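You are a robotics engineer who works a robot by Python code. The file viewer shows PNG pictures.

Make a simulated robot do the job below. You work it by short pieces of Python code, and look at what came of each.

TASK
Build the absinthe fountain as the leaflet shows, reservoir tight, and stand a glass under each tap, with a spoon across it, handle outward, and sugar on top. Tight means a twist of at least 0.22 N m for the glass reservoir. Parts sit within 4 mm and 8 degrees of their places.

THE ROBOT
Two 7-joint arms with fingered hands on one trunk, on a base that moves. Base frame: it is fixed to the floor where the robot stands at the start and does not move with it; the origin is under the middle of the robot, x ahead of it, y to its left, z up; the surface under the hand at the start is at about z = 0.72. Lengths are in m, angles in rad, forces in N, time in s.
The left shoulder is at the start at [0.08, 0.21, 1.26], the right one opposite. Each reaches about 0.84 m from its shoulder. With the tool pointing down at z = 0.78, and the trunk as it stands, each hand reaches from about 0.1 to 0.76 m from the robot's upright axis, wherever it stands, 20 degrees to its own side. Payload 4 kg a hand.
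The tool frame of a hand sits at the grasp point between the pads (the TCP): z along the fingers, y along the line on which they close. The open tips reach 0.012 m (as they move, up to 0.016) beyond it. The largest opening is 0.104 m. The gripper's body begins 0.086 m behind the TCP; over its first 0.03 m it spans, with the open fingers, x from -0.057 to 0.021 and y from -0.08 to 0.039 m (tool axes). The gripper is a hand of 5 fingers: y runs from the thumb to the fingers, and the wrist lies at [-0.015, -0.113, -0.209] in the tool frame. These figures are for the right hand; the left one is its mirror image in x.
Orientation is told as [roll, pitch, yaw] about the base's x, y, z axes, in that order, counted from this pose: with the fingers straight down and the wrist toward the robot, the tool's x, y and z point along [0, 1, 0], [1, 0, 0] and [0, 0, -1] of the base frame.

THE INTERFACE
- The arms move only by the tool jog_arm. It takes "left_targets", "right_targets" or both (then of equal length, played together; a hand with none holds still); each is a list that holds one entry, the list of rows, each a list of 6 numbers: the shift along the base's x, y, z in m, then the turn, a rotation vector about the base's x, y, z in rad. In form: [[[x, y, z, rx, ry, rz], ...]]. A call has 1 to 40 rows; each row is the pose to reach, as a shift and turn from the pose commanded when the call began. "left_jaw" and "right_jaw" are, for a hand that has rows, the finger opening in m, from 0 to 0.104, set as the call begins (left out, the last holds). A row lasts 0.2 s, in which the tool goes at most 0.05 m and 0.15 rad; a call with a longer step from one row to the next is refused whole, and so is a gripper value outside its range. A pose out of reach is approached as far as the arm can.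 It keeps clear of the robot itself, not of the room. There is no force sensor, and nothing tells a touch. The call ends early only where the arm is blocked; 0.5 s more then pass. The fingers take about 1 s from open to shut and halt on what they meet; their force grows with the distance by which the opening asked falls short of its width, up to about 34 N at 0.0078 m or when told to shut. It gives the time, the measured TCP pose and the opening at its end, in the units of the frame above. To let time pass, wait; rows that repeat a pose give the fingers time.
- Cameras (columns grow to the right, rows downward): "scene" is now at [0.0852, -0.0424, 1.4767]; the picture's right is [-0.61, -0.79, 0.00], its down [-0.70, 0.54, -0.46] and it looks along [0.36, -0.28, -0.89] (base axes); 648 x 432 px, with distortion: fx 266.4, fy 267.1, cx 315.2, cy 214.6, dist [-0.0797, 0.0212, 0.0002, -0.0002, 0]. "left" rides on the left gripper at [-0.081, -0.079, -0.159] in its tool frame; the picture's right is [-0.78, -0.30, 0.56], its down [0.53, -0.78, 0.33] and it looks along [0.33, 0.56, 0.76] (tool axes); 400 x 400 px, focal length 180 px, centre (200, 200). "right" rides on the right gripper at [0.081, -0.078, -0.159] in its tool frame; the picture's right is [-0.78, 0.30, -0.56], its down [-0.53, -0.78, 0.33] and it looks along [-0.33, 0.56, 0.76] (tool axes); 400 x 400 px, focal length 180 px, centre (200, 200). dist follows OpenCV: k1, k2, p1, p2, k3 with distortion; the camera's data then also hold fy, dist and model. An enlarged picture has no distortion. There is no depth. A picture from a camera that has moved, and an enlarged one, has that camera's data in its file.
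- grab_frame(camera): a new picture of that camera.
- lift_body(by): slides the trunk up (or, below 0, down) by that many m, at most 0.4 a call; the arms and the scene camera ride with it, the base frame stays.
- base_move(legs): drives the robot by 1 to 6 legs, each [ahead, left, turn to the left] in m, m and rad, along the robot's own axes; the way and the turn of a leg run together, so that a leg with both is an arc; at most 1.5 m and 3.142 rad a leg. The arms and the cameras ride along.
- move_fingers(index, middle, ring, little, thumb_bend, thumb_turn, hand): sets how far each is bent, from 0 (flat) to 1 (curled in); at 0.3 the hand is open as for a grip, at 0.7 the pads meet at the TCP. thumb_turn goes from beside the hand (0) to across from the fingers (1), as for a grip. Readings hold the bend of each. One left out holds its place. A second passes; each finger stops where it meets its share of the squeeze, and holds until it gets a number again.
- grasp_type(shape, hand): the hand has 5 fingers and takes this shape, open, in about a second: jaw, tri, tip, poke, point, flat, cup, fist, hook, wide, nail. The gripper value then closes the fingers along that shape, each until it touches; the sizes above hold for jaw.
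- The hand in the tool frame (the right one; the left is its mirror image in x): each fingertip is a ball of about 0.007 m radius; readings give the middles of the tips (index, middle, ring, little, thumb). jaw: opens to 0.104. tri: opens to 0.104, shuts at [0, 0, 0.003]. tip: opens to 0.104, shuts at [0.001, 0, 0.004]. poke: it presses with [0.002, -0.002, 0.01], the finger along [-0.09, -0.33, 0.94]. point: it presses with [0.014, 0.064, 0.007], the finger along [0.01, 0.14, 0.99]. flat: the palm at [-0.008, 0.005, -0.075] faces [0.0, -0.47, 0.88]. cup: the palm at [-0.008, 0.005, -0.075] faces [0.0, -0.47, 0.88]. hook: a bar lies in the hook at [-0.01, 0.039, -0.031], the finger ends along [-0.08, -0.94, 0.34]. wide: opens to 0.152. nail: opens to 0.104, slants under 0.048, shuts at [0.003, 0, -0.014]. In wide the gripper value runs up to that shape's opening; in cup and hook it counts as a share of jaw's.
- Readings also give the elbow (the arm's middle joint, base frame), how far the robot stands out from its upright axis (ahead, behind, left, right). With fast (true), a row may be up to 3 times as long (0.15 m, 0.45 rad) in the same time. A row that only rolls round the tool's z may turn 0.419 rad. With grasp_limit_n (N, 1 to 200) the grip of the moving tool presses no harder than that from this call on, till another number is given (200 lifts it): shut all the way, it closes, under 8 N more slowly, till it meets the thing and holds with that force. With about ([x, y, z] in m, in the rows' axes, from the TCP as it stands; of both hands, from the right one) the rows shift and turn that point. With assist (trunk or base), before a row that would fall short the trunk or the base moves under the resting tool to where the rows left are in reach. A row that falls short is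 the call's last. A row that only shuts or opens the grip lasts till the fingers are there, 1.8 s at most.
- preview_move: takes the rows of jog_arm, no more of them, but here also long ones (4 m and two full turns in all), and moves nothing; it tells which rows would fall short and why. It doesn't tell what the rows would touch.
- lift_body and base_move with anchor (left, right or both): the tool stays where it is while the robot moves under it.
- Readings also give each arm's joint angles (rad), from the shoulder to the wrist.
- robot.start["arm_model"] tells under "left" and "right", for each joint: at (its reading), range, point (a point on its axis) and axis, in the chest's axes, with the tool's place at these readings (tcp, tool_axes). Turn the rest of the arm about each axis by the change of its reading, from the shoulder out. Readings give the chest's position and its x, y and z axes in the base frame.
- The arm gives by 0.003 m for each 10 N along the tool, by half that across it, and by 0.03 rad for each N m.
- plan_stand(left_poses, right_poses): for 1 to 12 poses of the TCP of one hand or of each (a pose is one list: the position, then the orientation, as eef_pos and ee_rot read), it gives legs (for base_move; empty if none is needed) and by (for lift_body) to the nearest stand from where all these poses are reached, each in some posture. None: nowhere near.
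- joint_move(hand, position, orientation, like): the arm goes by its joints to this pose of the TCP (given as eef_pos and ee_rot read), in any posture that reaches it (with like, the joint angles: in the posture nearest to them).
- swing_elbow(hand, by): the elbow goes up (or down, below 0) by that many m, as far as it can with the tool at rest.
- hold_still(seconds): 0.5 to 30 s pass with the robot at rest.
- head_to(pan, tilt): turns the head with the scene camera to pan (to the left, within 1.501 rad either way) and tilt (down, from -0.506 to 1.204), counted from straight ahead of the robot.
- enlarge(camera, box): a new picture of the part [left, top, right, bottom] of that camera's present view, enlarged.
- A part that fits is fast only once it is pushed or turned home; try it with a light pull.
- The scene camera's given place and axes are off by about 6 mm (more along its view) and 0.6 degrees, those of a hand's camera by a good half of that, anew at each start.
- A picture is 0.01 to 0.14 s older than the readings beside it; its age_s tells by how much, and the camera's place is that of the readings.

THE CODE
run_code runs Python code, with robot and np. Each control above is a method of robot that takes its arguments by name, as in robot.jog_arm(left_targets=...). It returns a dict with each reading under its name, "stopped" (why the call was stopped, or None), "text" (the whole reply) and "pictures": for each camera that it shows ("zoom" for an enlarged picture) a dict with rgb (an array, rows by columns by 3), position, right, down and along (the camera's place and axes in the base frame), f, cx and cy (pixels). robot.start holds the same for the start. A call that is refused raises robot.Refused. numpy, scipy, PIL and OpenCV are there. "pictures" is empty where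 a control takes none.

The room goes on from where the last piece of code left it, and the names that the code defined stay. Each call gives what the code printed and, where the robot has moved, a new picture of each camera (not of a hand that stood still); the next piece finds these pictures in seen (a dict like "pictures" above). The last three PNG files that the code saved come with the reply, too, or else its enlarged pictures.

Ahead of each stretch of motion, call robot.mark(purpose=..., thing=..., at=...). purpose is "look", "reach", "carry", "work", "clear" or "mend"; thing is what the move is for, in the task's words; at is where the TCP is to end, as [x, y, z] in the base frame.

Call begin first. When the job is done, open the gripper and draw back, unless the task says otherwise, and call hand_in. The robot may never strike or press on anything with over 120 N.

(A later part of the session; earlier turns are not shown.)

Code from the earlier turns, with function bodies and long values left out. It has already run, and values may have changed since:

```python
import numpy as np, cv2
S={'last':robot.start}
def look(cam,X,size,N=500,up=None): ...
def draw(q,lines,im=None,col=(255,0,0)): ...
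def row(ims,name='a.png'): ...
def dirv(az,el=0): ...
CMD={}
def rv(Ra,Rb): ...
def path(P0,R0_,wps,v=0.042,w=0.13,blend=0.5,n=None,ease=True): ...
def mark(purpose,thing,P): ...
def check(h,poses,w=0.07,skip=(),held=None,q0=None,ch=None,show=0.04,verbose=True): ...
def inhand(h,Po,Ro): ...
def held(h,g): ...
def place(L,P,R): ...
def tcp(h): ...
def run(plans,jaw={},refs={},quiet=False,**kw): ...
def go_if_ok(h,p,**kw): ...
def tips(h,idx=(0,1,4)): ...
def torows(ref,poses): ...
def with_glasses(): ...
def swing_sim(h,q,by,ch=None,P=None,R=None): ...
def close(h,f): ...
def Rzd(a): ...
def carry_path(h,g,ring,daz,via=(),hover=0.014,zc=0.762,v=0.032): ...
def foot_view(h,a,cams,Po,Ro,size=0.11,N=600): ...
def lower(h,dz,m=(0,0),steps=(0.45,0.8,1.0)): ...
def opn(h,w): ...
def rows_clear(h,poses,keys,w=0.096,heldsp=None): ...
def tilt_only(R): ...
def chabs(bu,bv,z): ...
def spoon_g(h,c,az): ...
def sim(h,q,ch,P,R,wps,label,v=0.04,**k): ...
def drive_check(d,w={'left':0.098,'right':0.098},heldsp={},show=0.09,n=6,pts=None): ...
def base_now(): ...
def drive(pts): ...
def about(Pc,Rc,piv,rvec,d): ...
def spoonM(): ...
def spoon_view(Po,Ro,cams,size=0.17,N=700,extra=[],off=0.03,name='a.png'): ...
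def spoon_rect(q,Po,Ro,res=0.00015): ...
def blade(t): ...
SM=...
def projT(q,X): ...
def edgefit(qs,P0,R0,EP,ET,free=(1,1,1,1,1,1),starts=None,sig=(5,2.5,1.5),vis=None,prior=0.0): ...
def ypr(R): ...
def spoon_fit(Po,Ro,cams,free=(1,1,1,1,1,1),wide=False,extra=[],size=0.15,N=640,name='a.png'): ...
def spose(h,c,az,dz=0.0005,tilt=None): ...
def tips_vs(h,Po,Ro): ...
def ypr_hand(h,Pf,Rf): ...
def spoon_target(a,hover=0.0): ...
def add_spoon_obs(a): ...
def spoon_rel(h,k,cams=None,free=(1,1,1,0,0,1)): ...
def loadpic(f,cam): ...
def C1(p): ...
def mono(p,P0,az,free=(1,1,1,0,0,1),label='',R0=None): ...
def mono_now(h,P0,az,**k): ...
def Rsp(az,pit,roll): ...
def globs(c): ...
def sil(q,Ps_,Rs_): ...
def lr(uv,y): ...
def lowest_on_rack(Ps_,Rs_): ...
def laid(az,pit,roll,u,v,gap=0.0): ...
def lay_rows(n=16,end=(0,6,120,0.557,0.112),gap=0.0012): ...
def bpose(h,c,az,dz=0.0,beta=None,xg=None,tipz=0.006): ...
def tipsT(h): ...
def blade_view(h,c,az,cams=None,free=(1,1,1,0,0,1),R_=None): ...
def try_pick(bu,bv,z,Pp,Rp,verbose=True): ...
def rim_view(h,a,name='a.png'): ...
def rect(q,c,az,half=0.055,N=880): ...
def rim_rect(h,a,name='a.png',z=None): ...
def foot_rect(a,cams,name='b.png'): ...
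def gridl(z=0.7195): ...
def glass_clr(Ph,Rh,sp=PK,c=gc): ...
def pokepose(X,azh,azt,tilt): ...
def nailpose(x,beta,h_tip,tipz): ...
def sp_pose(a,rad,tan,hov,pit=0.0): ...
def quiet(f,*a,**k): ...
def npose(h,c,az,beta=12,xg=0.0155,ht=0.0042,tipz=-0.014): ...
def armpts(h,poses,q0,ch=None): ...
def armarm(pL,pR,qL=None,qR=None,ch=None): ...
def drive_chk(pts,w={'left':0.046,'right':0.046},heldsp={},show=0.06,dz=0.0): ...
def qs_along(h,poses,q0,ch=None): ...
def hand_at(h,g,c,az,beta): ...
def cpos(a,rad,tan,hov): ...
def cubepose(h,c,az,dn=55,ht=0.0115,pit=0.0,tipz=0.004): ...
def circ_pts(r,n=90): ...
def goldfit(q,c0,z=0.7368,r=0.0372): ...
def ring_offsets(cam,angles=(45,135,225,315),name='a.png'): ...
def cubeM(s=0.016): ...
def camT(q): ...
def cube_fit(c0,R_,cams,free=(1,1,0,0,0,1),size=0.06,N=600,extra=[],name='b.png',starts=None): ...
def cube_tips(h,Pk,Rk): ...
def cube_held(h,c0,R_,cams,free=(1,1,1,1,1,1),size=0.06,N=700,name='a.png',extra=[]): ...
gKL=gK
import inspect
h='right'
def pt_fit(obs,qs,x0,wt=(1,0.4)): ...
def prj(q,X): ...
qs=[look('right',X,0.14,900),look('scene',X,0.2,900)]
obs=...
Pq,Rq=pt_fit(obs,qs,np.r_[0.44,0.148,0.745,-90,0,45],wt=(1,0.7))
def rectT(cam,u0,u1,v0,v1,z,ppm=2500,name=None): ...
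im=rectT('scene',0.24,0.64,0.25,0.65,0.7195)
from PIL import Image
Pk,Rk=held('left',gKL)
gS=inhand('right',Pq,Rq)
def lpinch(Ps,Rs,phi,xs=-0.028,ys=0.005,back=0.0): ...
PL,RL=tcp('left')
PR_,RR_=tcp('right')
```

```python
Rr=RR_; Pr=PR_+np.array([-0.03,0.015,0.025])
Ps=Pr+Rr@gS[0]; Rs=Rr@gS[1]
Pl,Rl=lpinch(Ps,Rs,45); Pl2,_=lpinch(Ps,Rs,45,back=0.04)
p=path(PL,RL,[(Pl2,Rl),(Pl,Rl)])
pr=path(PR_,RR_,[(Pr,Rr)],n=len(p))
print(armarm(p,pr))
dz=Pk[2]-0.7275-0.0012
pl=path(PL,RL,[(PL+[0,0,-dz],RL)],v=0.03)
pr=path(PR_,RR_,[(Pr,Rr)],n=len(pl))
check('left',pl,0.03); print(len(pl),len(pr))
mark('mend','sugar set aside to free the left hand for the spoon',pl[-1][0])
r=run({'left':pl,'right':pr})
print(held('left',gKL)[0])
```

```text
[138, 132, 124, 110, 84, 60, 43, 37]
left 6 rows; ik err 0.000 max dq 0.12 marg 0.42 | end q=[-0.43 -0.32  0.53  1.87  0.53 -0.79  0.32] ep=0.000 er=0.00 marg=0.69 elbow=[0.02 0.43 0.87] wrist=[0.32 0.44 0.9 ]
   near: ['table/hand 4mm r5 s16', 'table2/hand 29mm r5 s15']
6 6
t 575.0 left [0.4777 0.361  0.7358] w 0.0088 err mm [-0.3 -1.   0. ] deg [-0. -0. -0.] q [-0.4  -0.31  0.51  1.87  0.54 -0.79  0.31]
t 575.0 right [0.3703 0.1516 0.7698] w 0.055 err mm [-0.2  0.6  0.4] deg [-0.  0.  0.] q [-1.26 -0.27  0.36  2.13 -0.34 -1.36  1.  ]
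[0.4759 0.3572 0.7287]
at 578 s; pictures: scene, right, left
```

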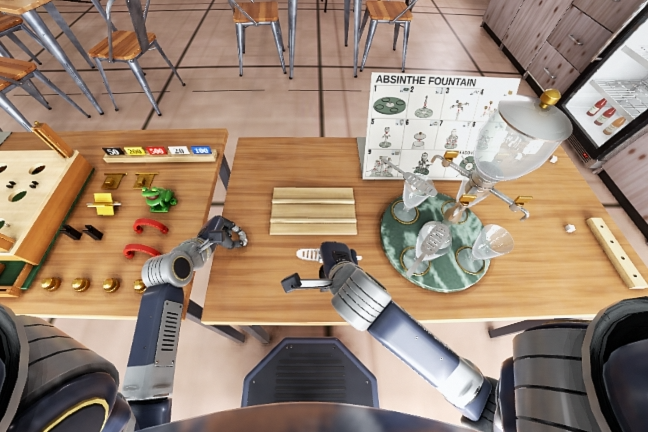

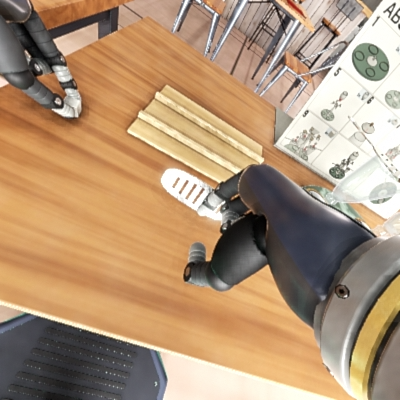

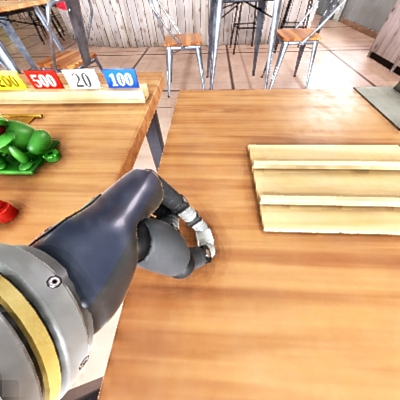

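```python
h='left'
K4=held('left',gKL); LPICK=CMD['left']
r=opn(h,0.034)
Ps,Rs=held('right',gS)
Pl,Rl=lpinch(Ps,Rs,45); Pl2,_=lpinch(Ps,Rs,45,back=0.04)
PL,RL=tcp(h)
p=path(PL,RL,[(PL+[-0.004,0.006,0.035],RL),(Pl2+[0.01,0.04,0.01],Rl),(Pl2,Rl)])
check('left',p,0.036); print(armarm(p,[tcp('right')]*len(p)))
mark('mend','spoon',Pl)
r=go_if_ok(h,p)
X=Ps+Rs@[-0.015,0,0]
qs=[look(c,X,0.14,660) for c in ('right','left','scene')]
row([draw(q,place(SM,Ps,Rs)+tips('left',(0,4))) for q in qs],'a.png')
```

```text
t 582.4 left [0.4775 0.3611 0.7358] w 0.0341 err mm [-0.5 -0.9  0. ] deg [-0. -0. -0.] q [-0.4  -0.32  0.51  1.88  0.54 -0.79  0.3 ]
left 9 rows; ik err 0.000 max dq 0.21 marg 0.24 | end q=[-0.54  0.14  0.51  1.89  0.47 -1.72  0.58] ep=0.000 er=0.00 marg=0.29 elbow=[0.14 0.37 0.85] wrist=[0.41 0.37 1.  ]
   near: ['table/hand 13mm r0 s16', 'table2/hand 34mm r0 s15']
[112, 112, 116, 121, 113, 100, 87, 66, 58]
t 589.8 left [0.4321 0.2237 0.8096] w 0.0338 err mm [0.9 1.8 0.6] deg [-0.1  0.   0.1] q [-0.52  0.13  0.5   1.9   0.48 -1.72  0.58]
at 597 s; pictures: scene, left, a.png
```

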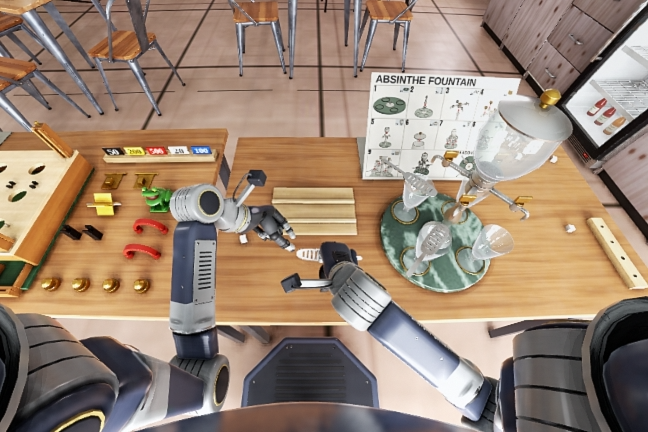

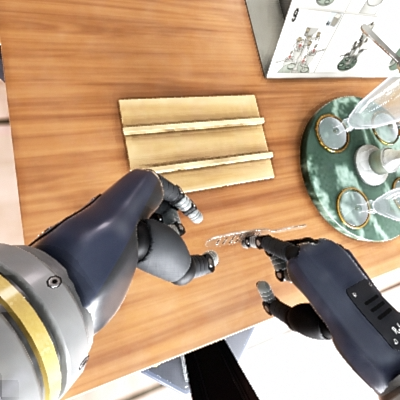

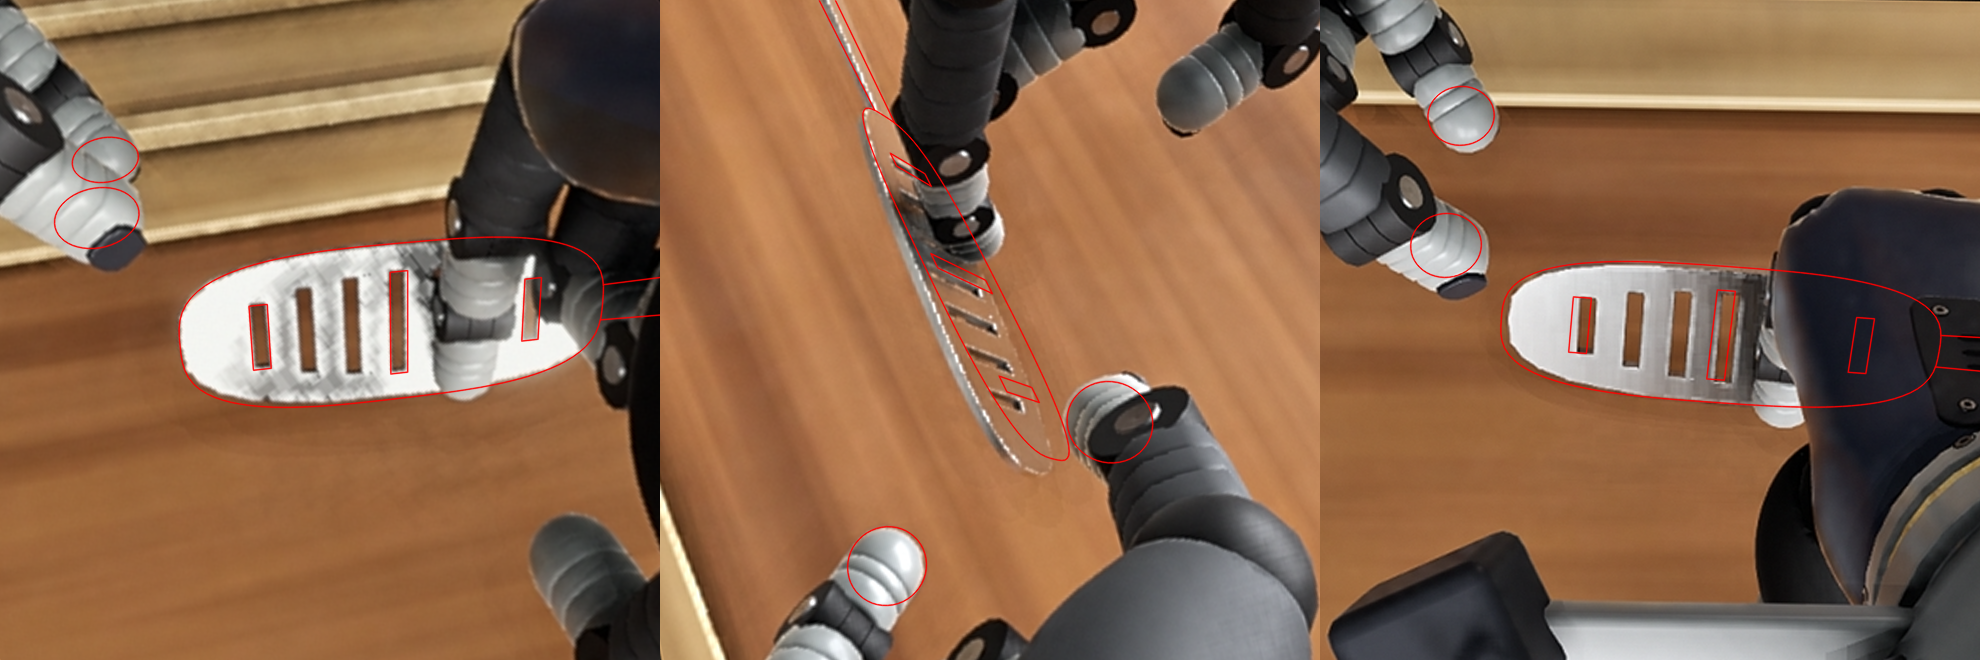

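```python
Ps2=Ps-0.003*Rs[:,2]
Pl,Rl=lpinch(Ps2,Rs,45); Pl=Pl+0.002*Rl[:,1]
p=path(*tcp(h),[(Pl,Rl)],v=0.02)
r=go_if_ok(h,p)
print('tips in spoon axes',np.round((tipsT(h)[[0,4]]-Ps2)@Rs*1e3,1))
qs=[look(c,X,0.14,660) for c in ('right','left','scene')]
row([draw(q,place(SM,Ps2,Rs)+tips('left',(0,4))) for q in qs],'a.png')
```

```text
t 602.4 left [0.4205 0.1951 0.7798] w 0.0338 err mm [-0.1 -0.7 -0.3] deg [-0.   0.   0.1] q [-0.59  0.05  0.44  1.86  0.48 -1.56  0.65]
tips in spoon axes [[-27.4   5.1 -26.2]
 [-27.6   6.   23. ]]
at 610 s; pictures: scene, left, a.png
```

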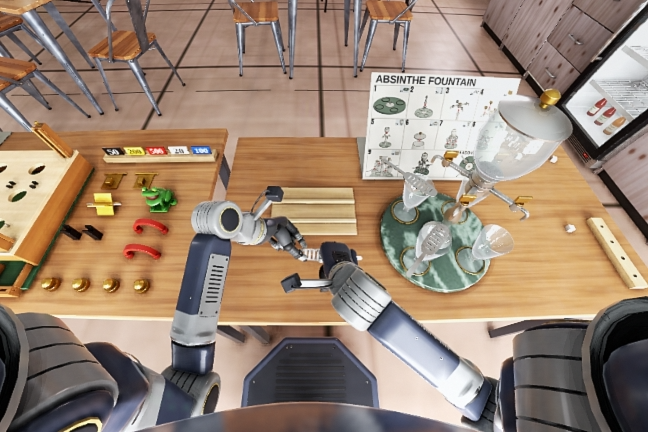

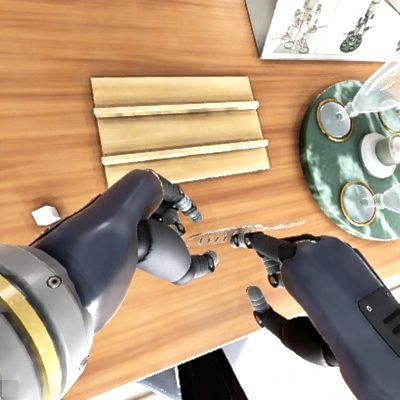

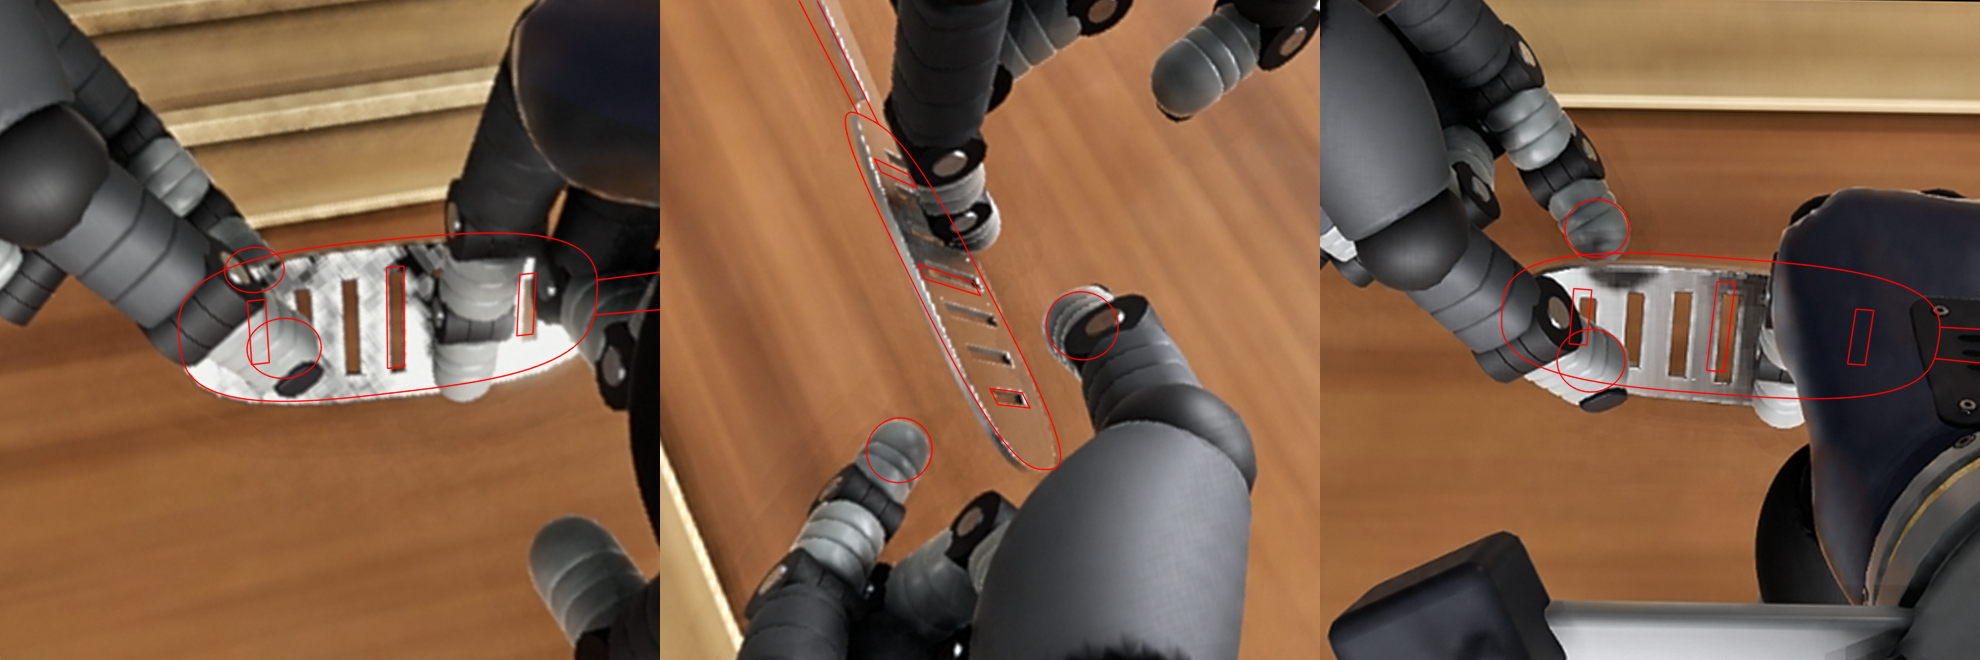

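```python
r=close('left',22)
print('tips in spoon axes',np.round((tipsT(h)[[0,4]]-Ps2)@Rs*1e3,1))
qs=[look(c,X,0.14,660) for c in ('right','left','scene')]
row([draw(q,place(SM,Ps2,Rs)+tips('left',(0,4))) for q in qs],'a.png')
```

```text
t 614.0 left [0.4205 0.1949 0.7795] w 0.0 err mm [-0.1 -0.9 -0.6] deg [-0.  -0.   0.1] q [-0.59  0.05  0.44  1.86  0.48 -1.56  0.65]
[[-0.0016  0.0041  0.0033]
 [ 0.008  -0.0038 -0.0494]
 [-0.0015 -0.0084  0.0036]]
tips in spoon axes [[-26.5   6.1  -6.3]
 [-26.3   5.8   6.2]]
at 621 s; pictures: scene, left, a.png
```

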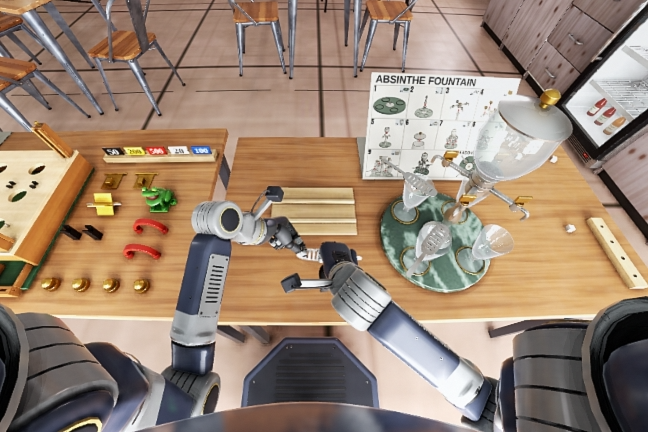

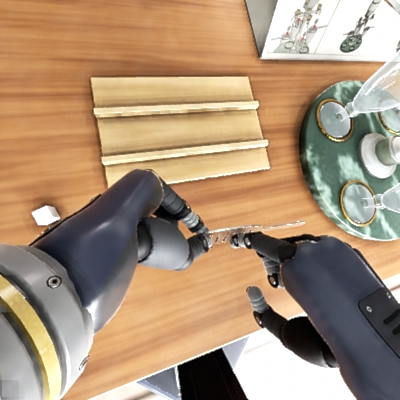

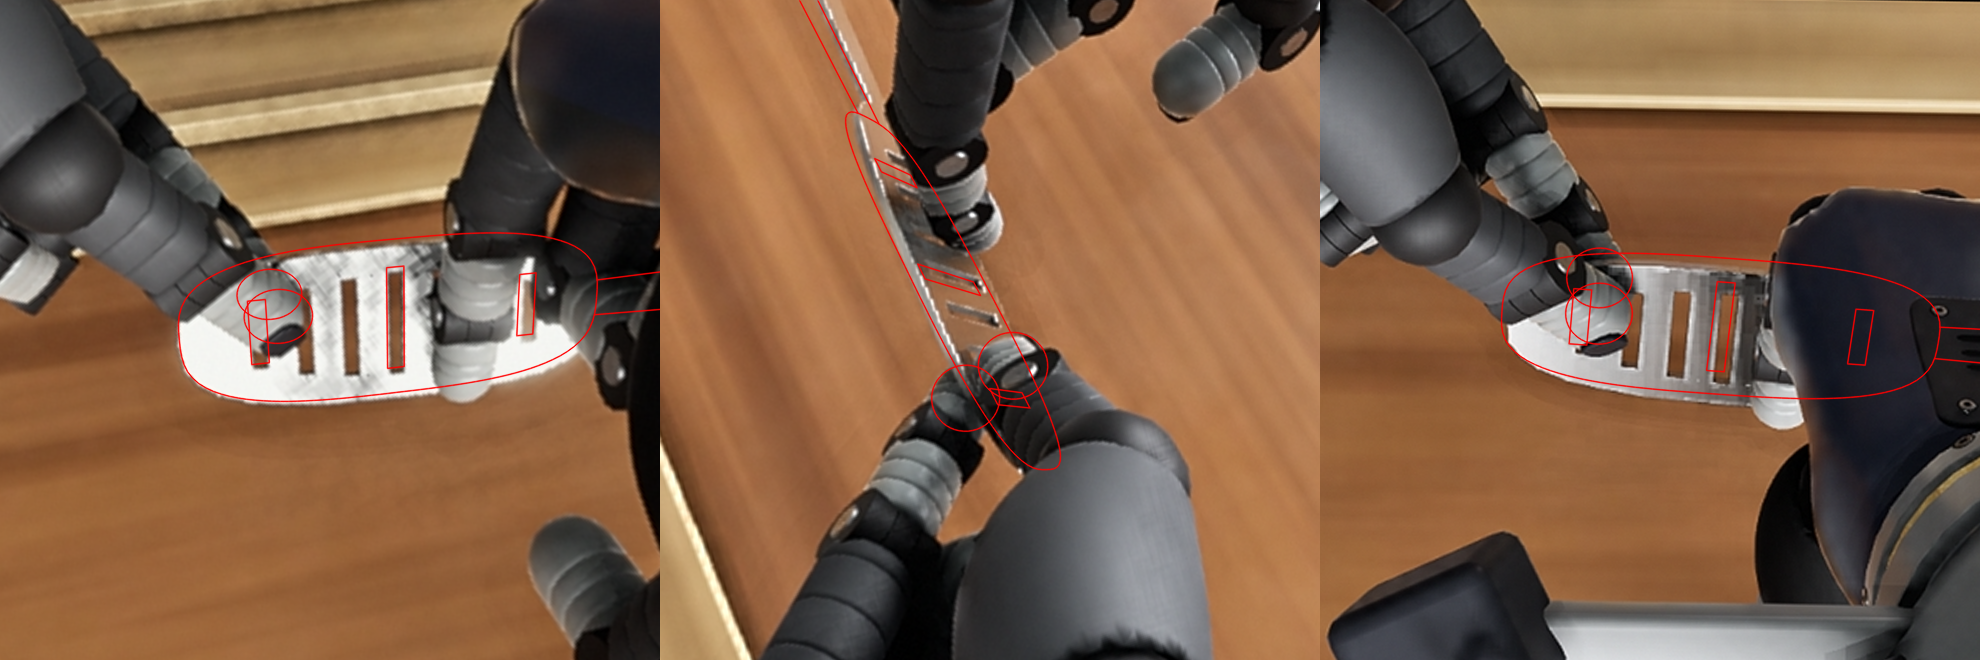

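```python
gSL=inhand('left',Ps2+0.001*Rs[:,2],Rs)
d_=-(Rs@np.array([0.88,-0.475,0]))
Pc,Rc=CMD[h]
p=[(Pc+d_*s,Rc) for s in (0.004,0.010,0.017,0.025,0.033,0.040,0.044)]
mark('mend','spoon',p[-1][0])
r=run({h:p},refs={h:CMD[h]})
print(np.array(r['left_fingertips'])[[0,4]],np.array(r['right_fingertips'])[[0,4]],tcp('right')[0])
Pn,Rn=held('left',gSL)
X=Pn+Rn@[0.015,0,0]
qs=[look(c,X,0.18,660) for c in ('right','left','scene')]
row([draw(q,place(SM,Pn,Rn)+tips('left',(0,4))) for q in qs],'a.png')
```

```text
t 625.9 left [0.4316 0.2329 0.8006] w 0.0 err mm [-0.5  0.1 -0.2] deg [ 0.4  0.1 -0.1] q [-0.5   0.12  0.5   1.88  0.49 -1.71  0.54]
[[-0.0022  0.0025  0.0039]
 [ 0.0002 -0.0067  0.002 ]] [[ 0.0009  0.0285 -0.0141]
 [ 0.0021 -0.0281 -0.0144]] [0.3696 0.1514 0.7699]
at 626 s; pictures: scene, right, left, a.png
```

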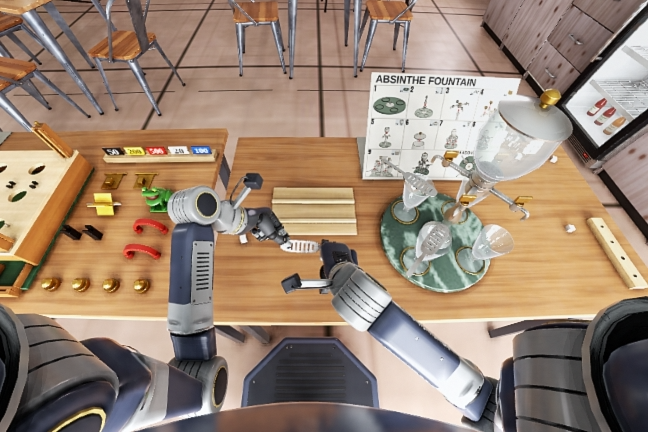

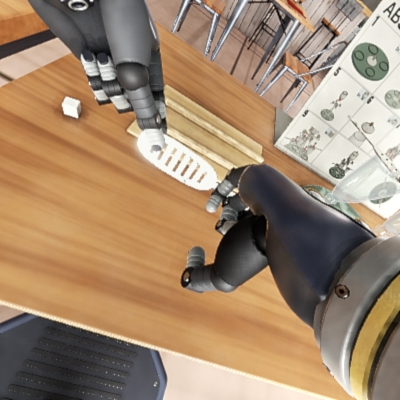

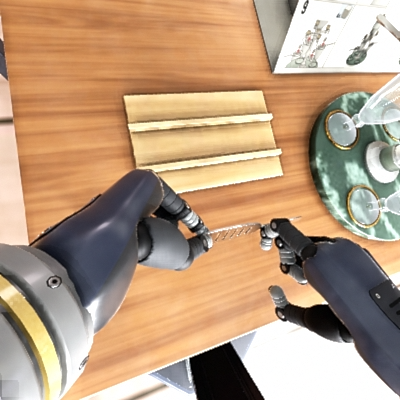

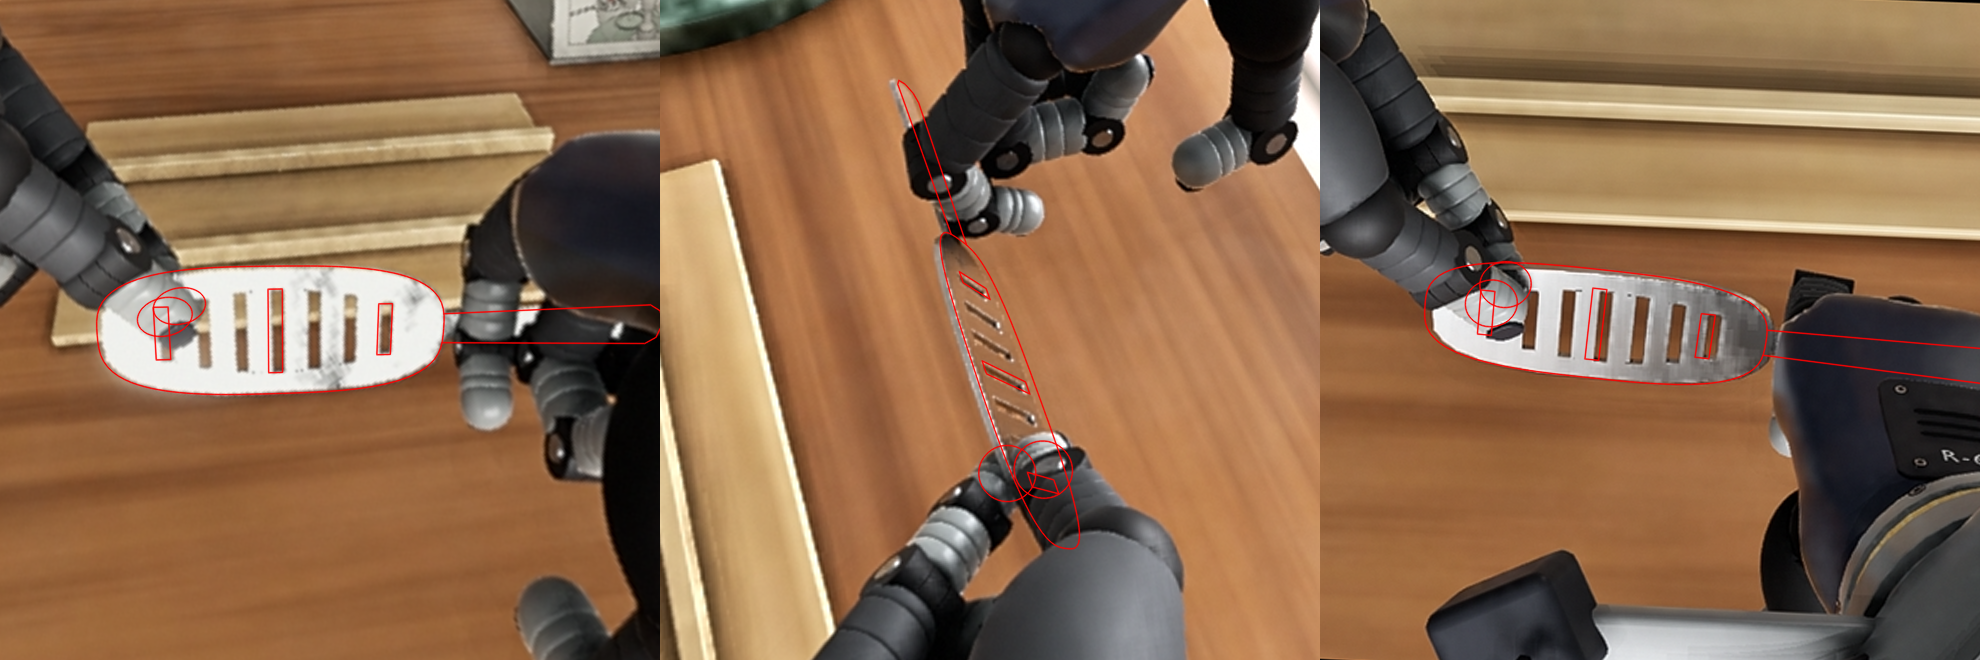

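```python
Pn,Rn=held('left',gSL); print(Pn,ypr(Rn))
low=place(SM,Pn,Rn)[0][:,2].min()-0.0025*Rn[2,2]; print('low',low)
Pc,Rc=tcp(h)
dz=low-0.7195-0.002
Pe=Pc+np.array([-0.018,-0.012,-dz])
p=path(Pc,Rc,[(Pc+[0,0,-0.028],Rc),(Pe,Rc)],v=0.022)
check('left',p,0.02); print(armarm(p,[tcp('right')]*len(p)))
```

```text
[0.4243 0.2036 0.7936] [-91.9  -4.3  59.5]
low 0.7757103347090768
left 5 rows; ik err 0.000 max dq 0.07 marg 0.31 | end q=[-0.55 -0.02  0.46  1.8   0.52 -1.49  0.54] ep=0.000 er=0.00 marg=0.52 elbow=[0.1  0.39 0.85] wrist=[0.39 0.37 0.93]
   near: ['table/hand 8mm r4 s0', 'spoons/hand 29mm r3 s2']
[68, 64, 59, 55, 54]
at 626 s; pictures: none, as the robot has not moved
```

```python
mark('mend','spoon',Pe)
r=go_if_ok(h,p,grasp_limit_n=10)
print(np.array(r['left_fingertips'])[[0,4]],tipsT(h)[[0,4]])
r=opn(h,0.016)
print(np.array(r['left_fingertips'])[[0,4]],tipsT(h)[[0,4]])
Pn,Rn=held('left',gSL)
X=Pn+Rn@[0.015,0,0]
qs=[look(c,X,0.18,660) for c in ('right','left','scene')]
row([draw(q,place(SM,Pn,Rn)+tips('left',(0,4))) for q in qs],'a.png')
```

```text
t 627.4 left [0.4127 0.2202 0.7462] w 0.0 err mm [-0.9 -0.7 -0.2] deg [-0.  -0.  -0.1] q [-0.54 -0.03  0.45  1.81  0.53 -1.48  0.54]
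[[-0.0083  0.0012  0.0033]
 [ 0.0009 -0.0066  0.0028]] [[0.4153 0.2117 0.748 ]
 [0.4057 0.219  0.7471]]
t 628.9 left [0.4139 0.2208 0.7471] w 0.0166 err mm [ 0.2 -0.1  0.8] deg [-0.  -0.  -0.1] q [-0.54 -0.03  0.46  1.81  0.52 -1.48  0.54]
[[-0.0012  0.016   0.0046]
 [-0.0007 -0.0158  0.0028]] [[0.4264 0.217  0.7367]
 [0.3994 0.2183 0.7536]]
at 629 s; pictures: scene, left, a.png
```

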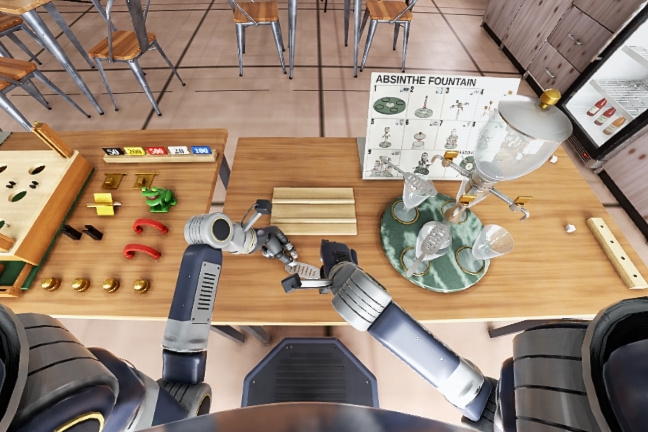

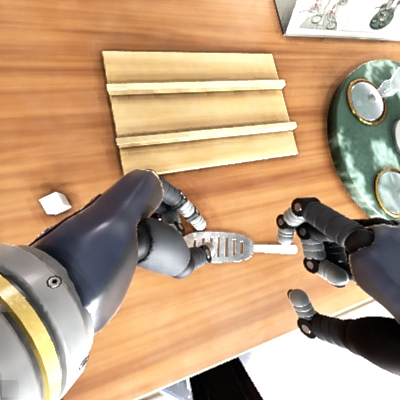

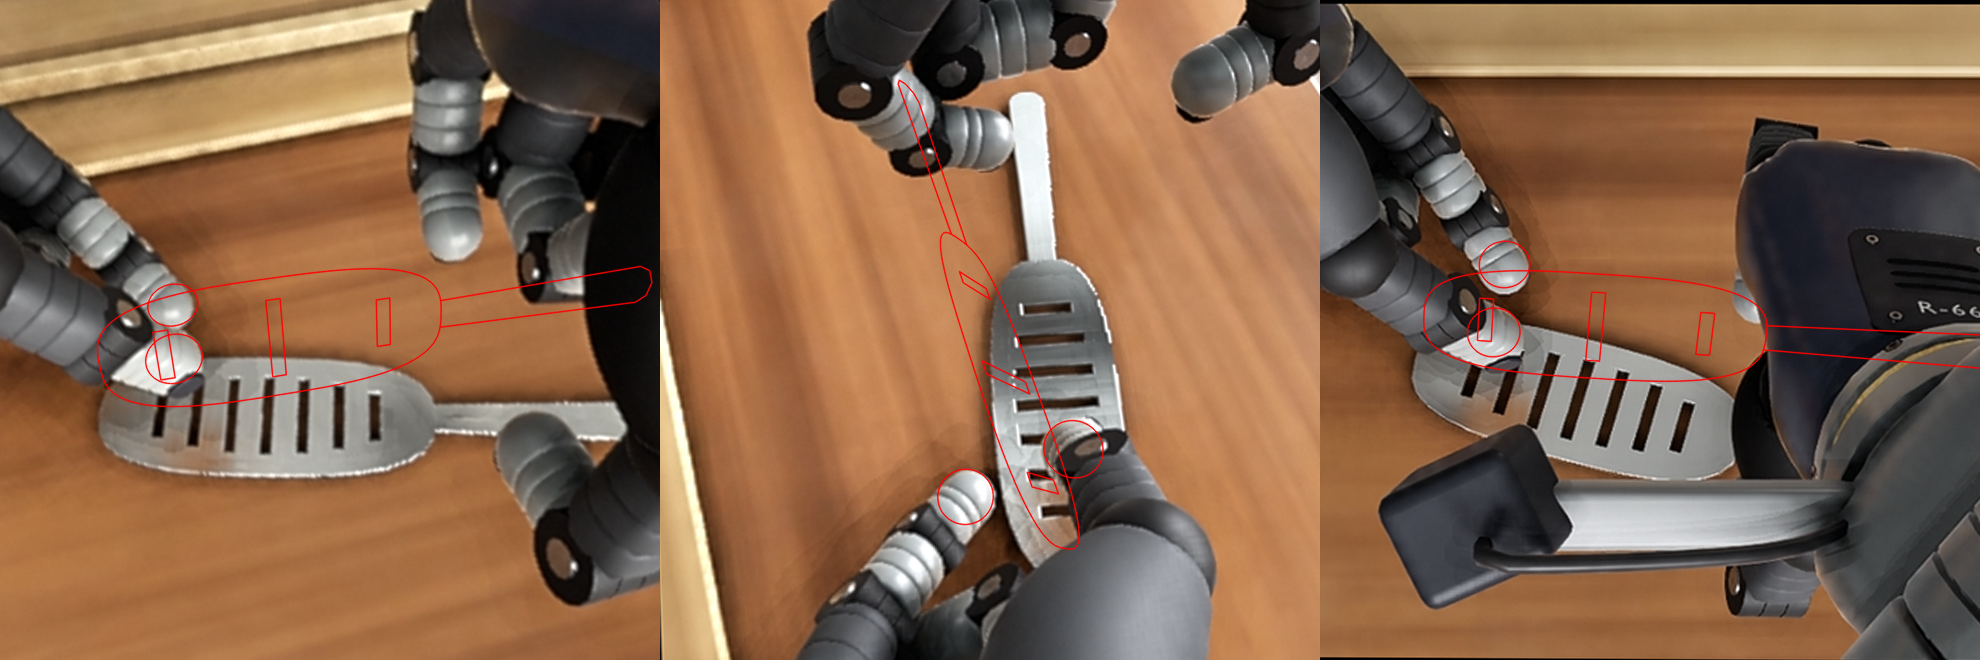

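```python
Pq,Rq,qq=spoon_fit(np.array([0.388,0.201,0.722]),Rzd(-103),('right','left','scene'),free=(1,1,0,0,0,1),wide=True,size=0.2,N=660)
for c in ('right','left','scene'):
    _=spoon_fit(Pq,Rq,(c,),free=(1,1,0,0,0,1),size=0.2,N=660,name='b.png')
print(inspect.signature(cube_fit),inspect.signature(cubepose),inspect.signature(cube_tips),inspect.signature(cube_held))
print(K4,LPICK)
```

```text
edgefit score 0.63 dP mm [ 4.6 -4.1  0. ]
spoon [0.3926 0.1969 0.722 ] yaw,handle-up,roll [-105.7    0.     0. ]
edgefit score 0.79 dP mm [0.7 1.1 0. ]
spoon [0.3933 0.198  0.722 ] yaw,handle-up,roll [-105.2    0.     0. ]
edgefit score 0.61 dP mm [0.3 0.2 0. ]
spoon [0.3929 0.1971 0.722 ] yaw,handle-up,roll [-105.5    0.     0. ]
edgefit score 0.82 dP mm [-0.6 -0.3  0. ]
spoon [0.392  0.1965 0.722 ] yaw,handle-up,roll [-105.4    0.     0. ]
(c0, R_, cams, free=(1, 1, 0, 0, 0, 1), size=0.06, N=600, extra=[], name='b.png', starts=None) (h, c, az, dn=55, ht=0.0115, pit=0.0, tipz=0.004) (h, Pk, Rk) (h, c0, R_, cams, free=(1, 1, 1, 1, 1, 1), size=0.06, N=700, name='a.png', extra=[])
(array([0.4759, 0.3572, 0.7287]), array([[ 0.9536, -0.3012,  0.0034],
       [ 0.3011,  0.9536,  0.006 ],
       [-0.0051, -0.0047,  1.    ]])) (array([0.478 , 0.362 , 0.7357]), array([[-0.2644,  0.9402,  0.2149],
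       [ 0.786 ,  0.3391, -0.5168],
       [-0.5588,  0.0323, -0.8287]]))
at 629 s; pictures: a.png, b.png
```

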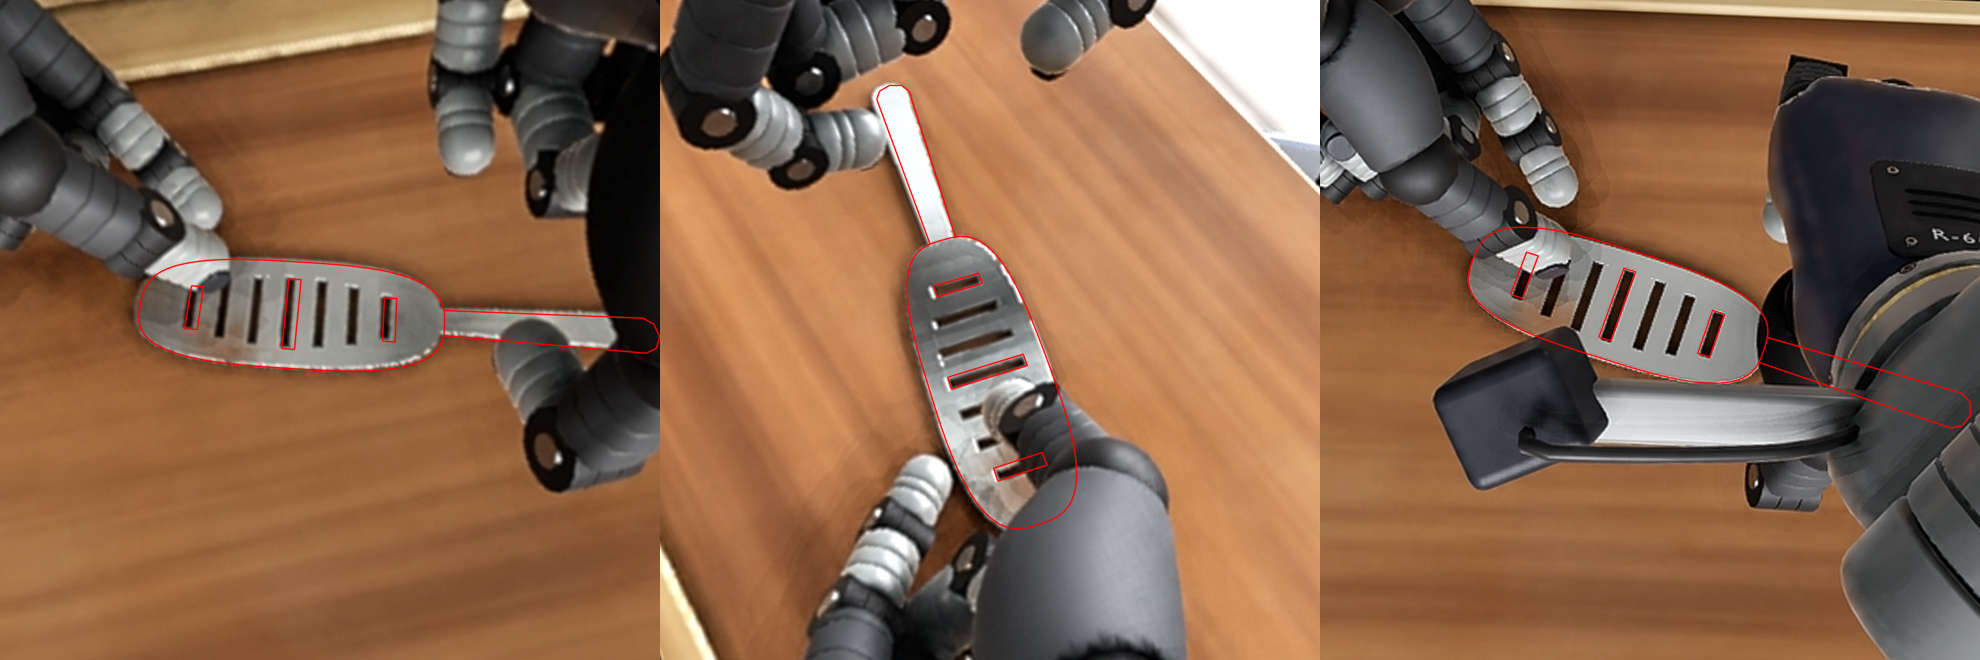

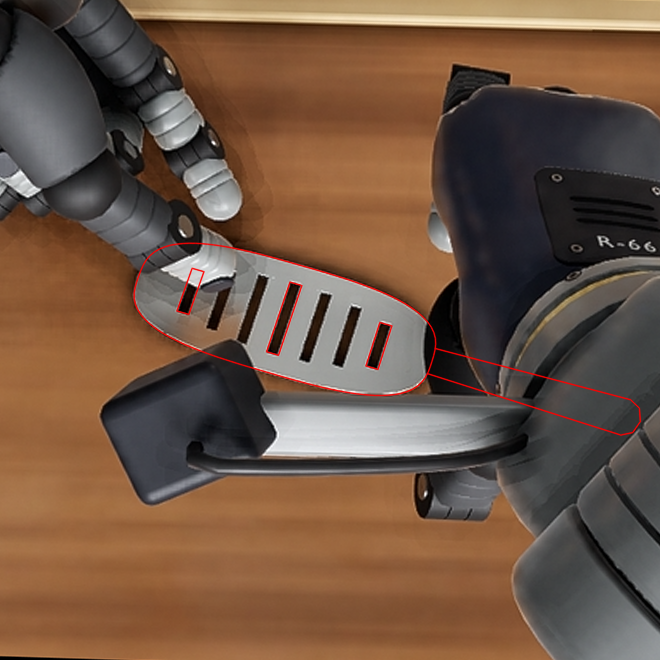

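```python
cS=np.array([0.3933,0.198,0.722]); azS=-105.2
out=cube_fit(np.array([0.4759,0.3572,0.7275]),Rzd(17.5),('left','right'),free=(1,1,0,0,0,1))
Pk,Rk=out[0],out[1]
Pg,Rg=cubepose('left',Pk,-72.3,56,0.0115); print(Pg,LPICK[0],np.degrees(rv(Rg,LPICK[1])))
PL,RL=tcp('left'); PR_,RR_=tcp('right')
pl=path(PL,RL,[(PL+[0.008,0.025,0.035],RL),(Pg+[-0.01,-0.01,0.05],Rg),(Pg+[0,0,0.019],Rg)])
Pr,Rr=npose('right',cS,azS,11,0.0155,0.0065+0.009)
pr=[(PR_,RR_)]*2+path(PR_,RR_,[(Pr+[0,-0.003,0.02],Rr),(Pr,Rr)],n=len(pl)-2)
check('left',pl,0.036); check('right',pr,0.046); print(armarm(pl,pr),len(pl),len(pr))
```

```text
edgefit score 0.62 dP mm [1.1 1.7 0. ]
cube [0.477  0.3589 0.7275] [21.1  0.   0. ]
[0.4764 0.3611 0.7343] [0.478  0.362  0.7357] [ 0.6023 -1.7476  2.1346]
left 9 rows; ik err 0.000 max dq 0.15 marg 0.42 | end q=[-0.41 -0.26  0.56  1.91  0.56 -0.94  0.28] ep=0.000 er=0.00 marg=0.65 elbow=[0.04 0.42 0.86] wrist=[0.33 0.45 0.92]
   near: ['table/hand 13mm r0 s0', 'spoons/hand 26mm r0 s2']
right 9 rows; ik err 0.000 max dq 0.07 marg 0.44 | end q=[-1.28 -0.11  0.3   1.86 -0.52 -1.37  1.31] ep=0.000 er=0.00 marg=0.59 elbow=[ 0.1  -0.08  0.85] wrist=[0.27 0.16 0.93]
   near: ['table/hand -8mm r8 s16']
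[58, 74, 93, 95, 80, 69, 58, 59, 61] 9 9
at 629 s; pictures: b.png
```

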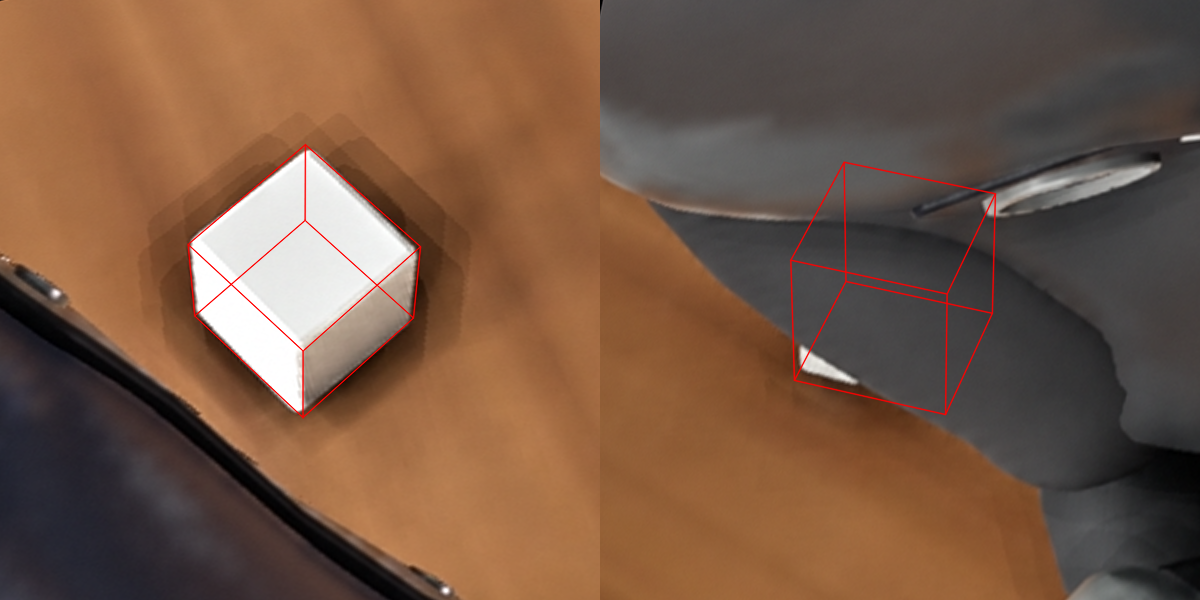

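```python
Pg,Rg=cubepose('left',Pk,-69.5,56,0.0115)
pl=path(PL,RL,[(PL+[0.008,0.025,0.035],RL),(Pg+[-0.01,-0.01,0.05],Rg),(Pg+[0,0,0.019],Rg)])
pr=[(PR_,RR_)]*2+path(PR_,RR_,[(Pr+[0,-0.003,0.02],Rr),(Pr,Rr)],n=len(pl)-2)
mark('mend','spoon',Pr)
r=run({'left':pl,'right':pr},jaw={'left':0.036,'right':0.046})
print(np.array(r['right_fingertips'])[[0,4]])
Pq,Rq=blade_view('right',cS,azS,free=(1,1,0,0,0,1))
out=cube_fit(Pk,Rk,('left',),extra=tips('left',(0,4)),name='a.png'); Pk,Rk=out[0],out[1]; cube_tips('left',Pk,Rk)
```

```text
t 631.8 left [0.476  0.3608 0.7535] w 0.0357 err mm [-0.2 -0.3  0.2] deg [-0.2  0.1 -0.1] q [-0.47 -0.3   0.58  1.93  0.51 -0.89  0.39]
t 631.8 right [0.3896 0.1841 0.7248] w 0.046 err mm [-0.3 -1.5  1.1] deg [0.1 0.3 0.3] q [-1.26 -0.12  0.29  1.86 -0.52 -1.38  1.31]
[[ 0.0007  0.0298 -0.0141]
 [ 0.0004 -0.0309 -0.0144]]
edgefit score 0.81 dP mm [ 1.1 -2.1  0. ]
spoon [0.3944 0.1959 0.722 ] yaw,handle-up,roll [-105.4    0.     0. ]
tips in spoon axes mm [[14.4, 28.5, 16.6], [15.3, -32.2, 17.2]] mid [14.8 -1.9 16.9]
edgefit score 1.13 dP mm [ 0.2 -1.1  0. ]
cube [0.4772 0.3578 0.7275] [18.2  0.   0. ]
tips rel cube (fwd,y,up) mm [[-0.7, 24.9, 21.4], [-1.1, -26.0, 23.7]] mid [-0.9 -0.5 22.5]
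at 632 s; pictures: scene, right, left, b.png, a.png
```

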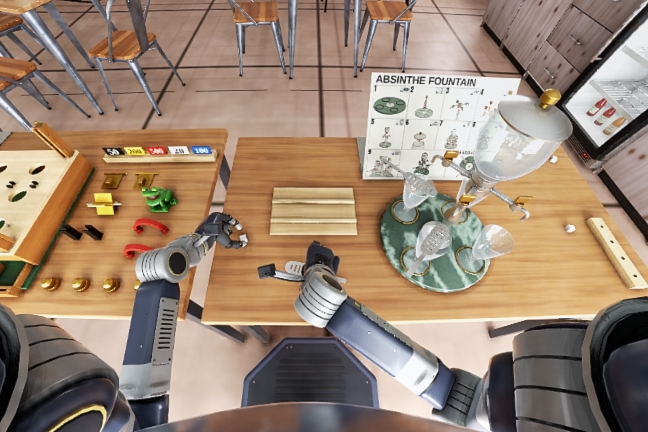

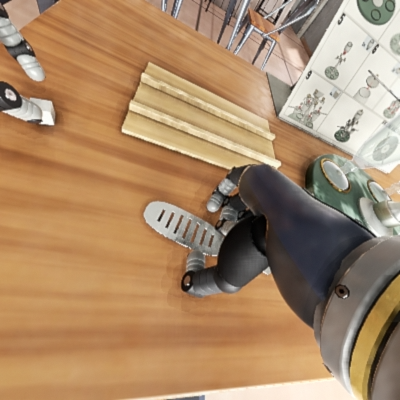

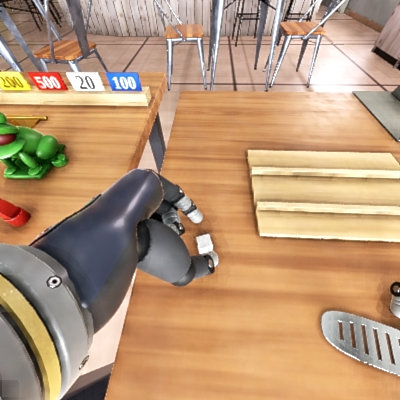

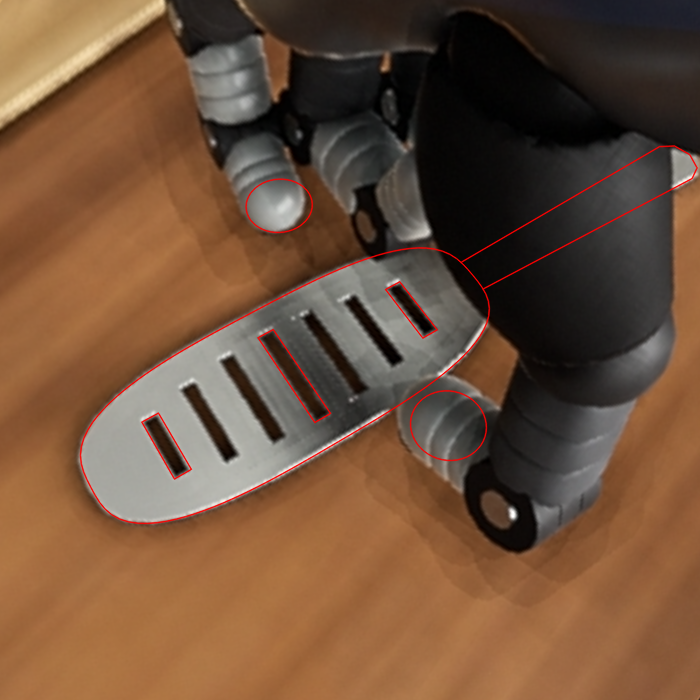

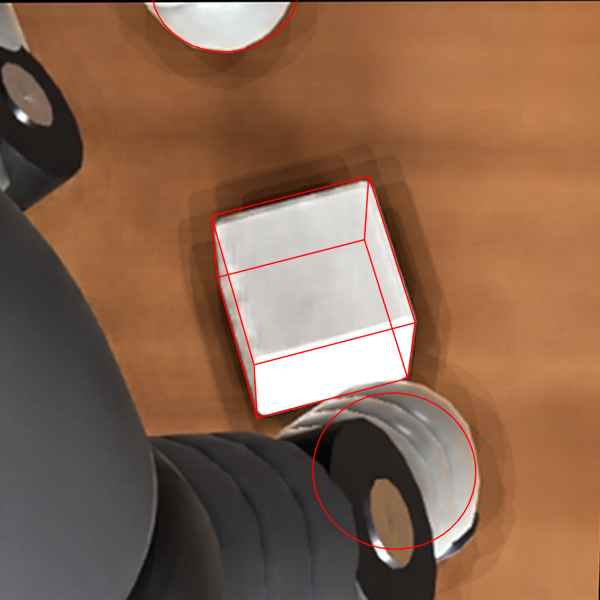

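```python
mR=0.0019*dirv(azS+90)+0.0007*dirv(azS); mL=0.0009*dirv(-69.5)+0.001*dirv(20.5)
st=(0.45,0.8,1.0)
pr=[(CMD['right'][0]+mR+[0,0,-0.0108*s],CMD['right'][1]) for s in st]
pl=[(CMD['left'][0]+mL+[0,0,-0.0188*s],CMD['left'][1]) for s in st]
r=run({'left':pl,'right':pr},refs={'left':CMD['left'],'right':CMD['right']})
print(tipsT('right')[[0,4]])
Pq,Rq=blade_view('right',Pq,azS,free=(1,1,0,0,0,1))
cube_tips('left',Pk,Rk)
```

```text
t 632.8 left [0.4765 0.3596 0.734 ] w 0.0357 err mm [-1.  -1.  -0.5] deg [-0.2  0.1 -0.2] q [-0.47 -0.32  0.56  1.87  0.52 -0.82  0.37]
t 632.8 right [0.3918 0.1848 0.7136] w 0.046 err mm [0.2 0.3 0.6] deg [0.2 0.3 0.3] q [-1.26 -0.12  0.29  1.83 -0.52 -1.34  1.32]
[[0.4202 0.1751 0.7274]
 [0.3614 0.1904 0.728 ]]
edgefit score 0.78 dP mm [-0.3  1.6  0. ]
spoon [0.3941 0.1975 0.722 ] yaw,handle-up,roll [-105.6    0.     0. ]
tips in spoon axes mm [[14.6, 31.2, 5.4], [15.6, -29.5, 6.0]] mid [15.1  0.8  5.7]
tips rel cube (fwd,y,up) mm [[0.6, 24.9, 1.8], [0.2, -26.0, 4.1]] mid [ 0.4 -0.6  3. ]
at 633 s; pictures: scene, right, left, b.png
```

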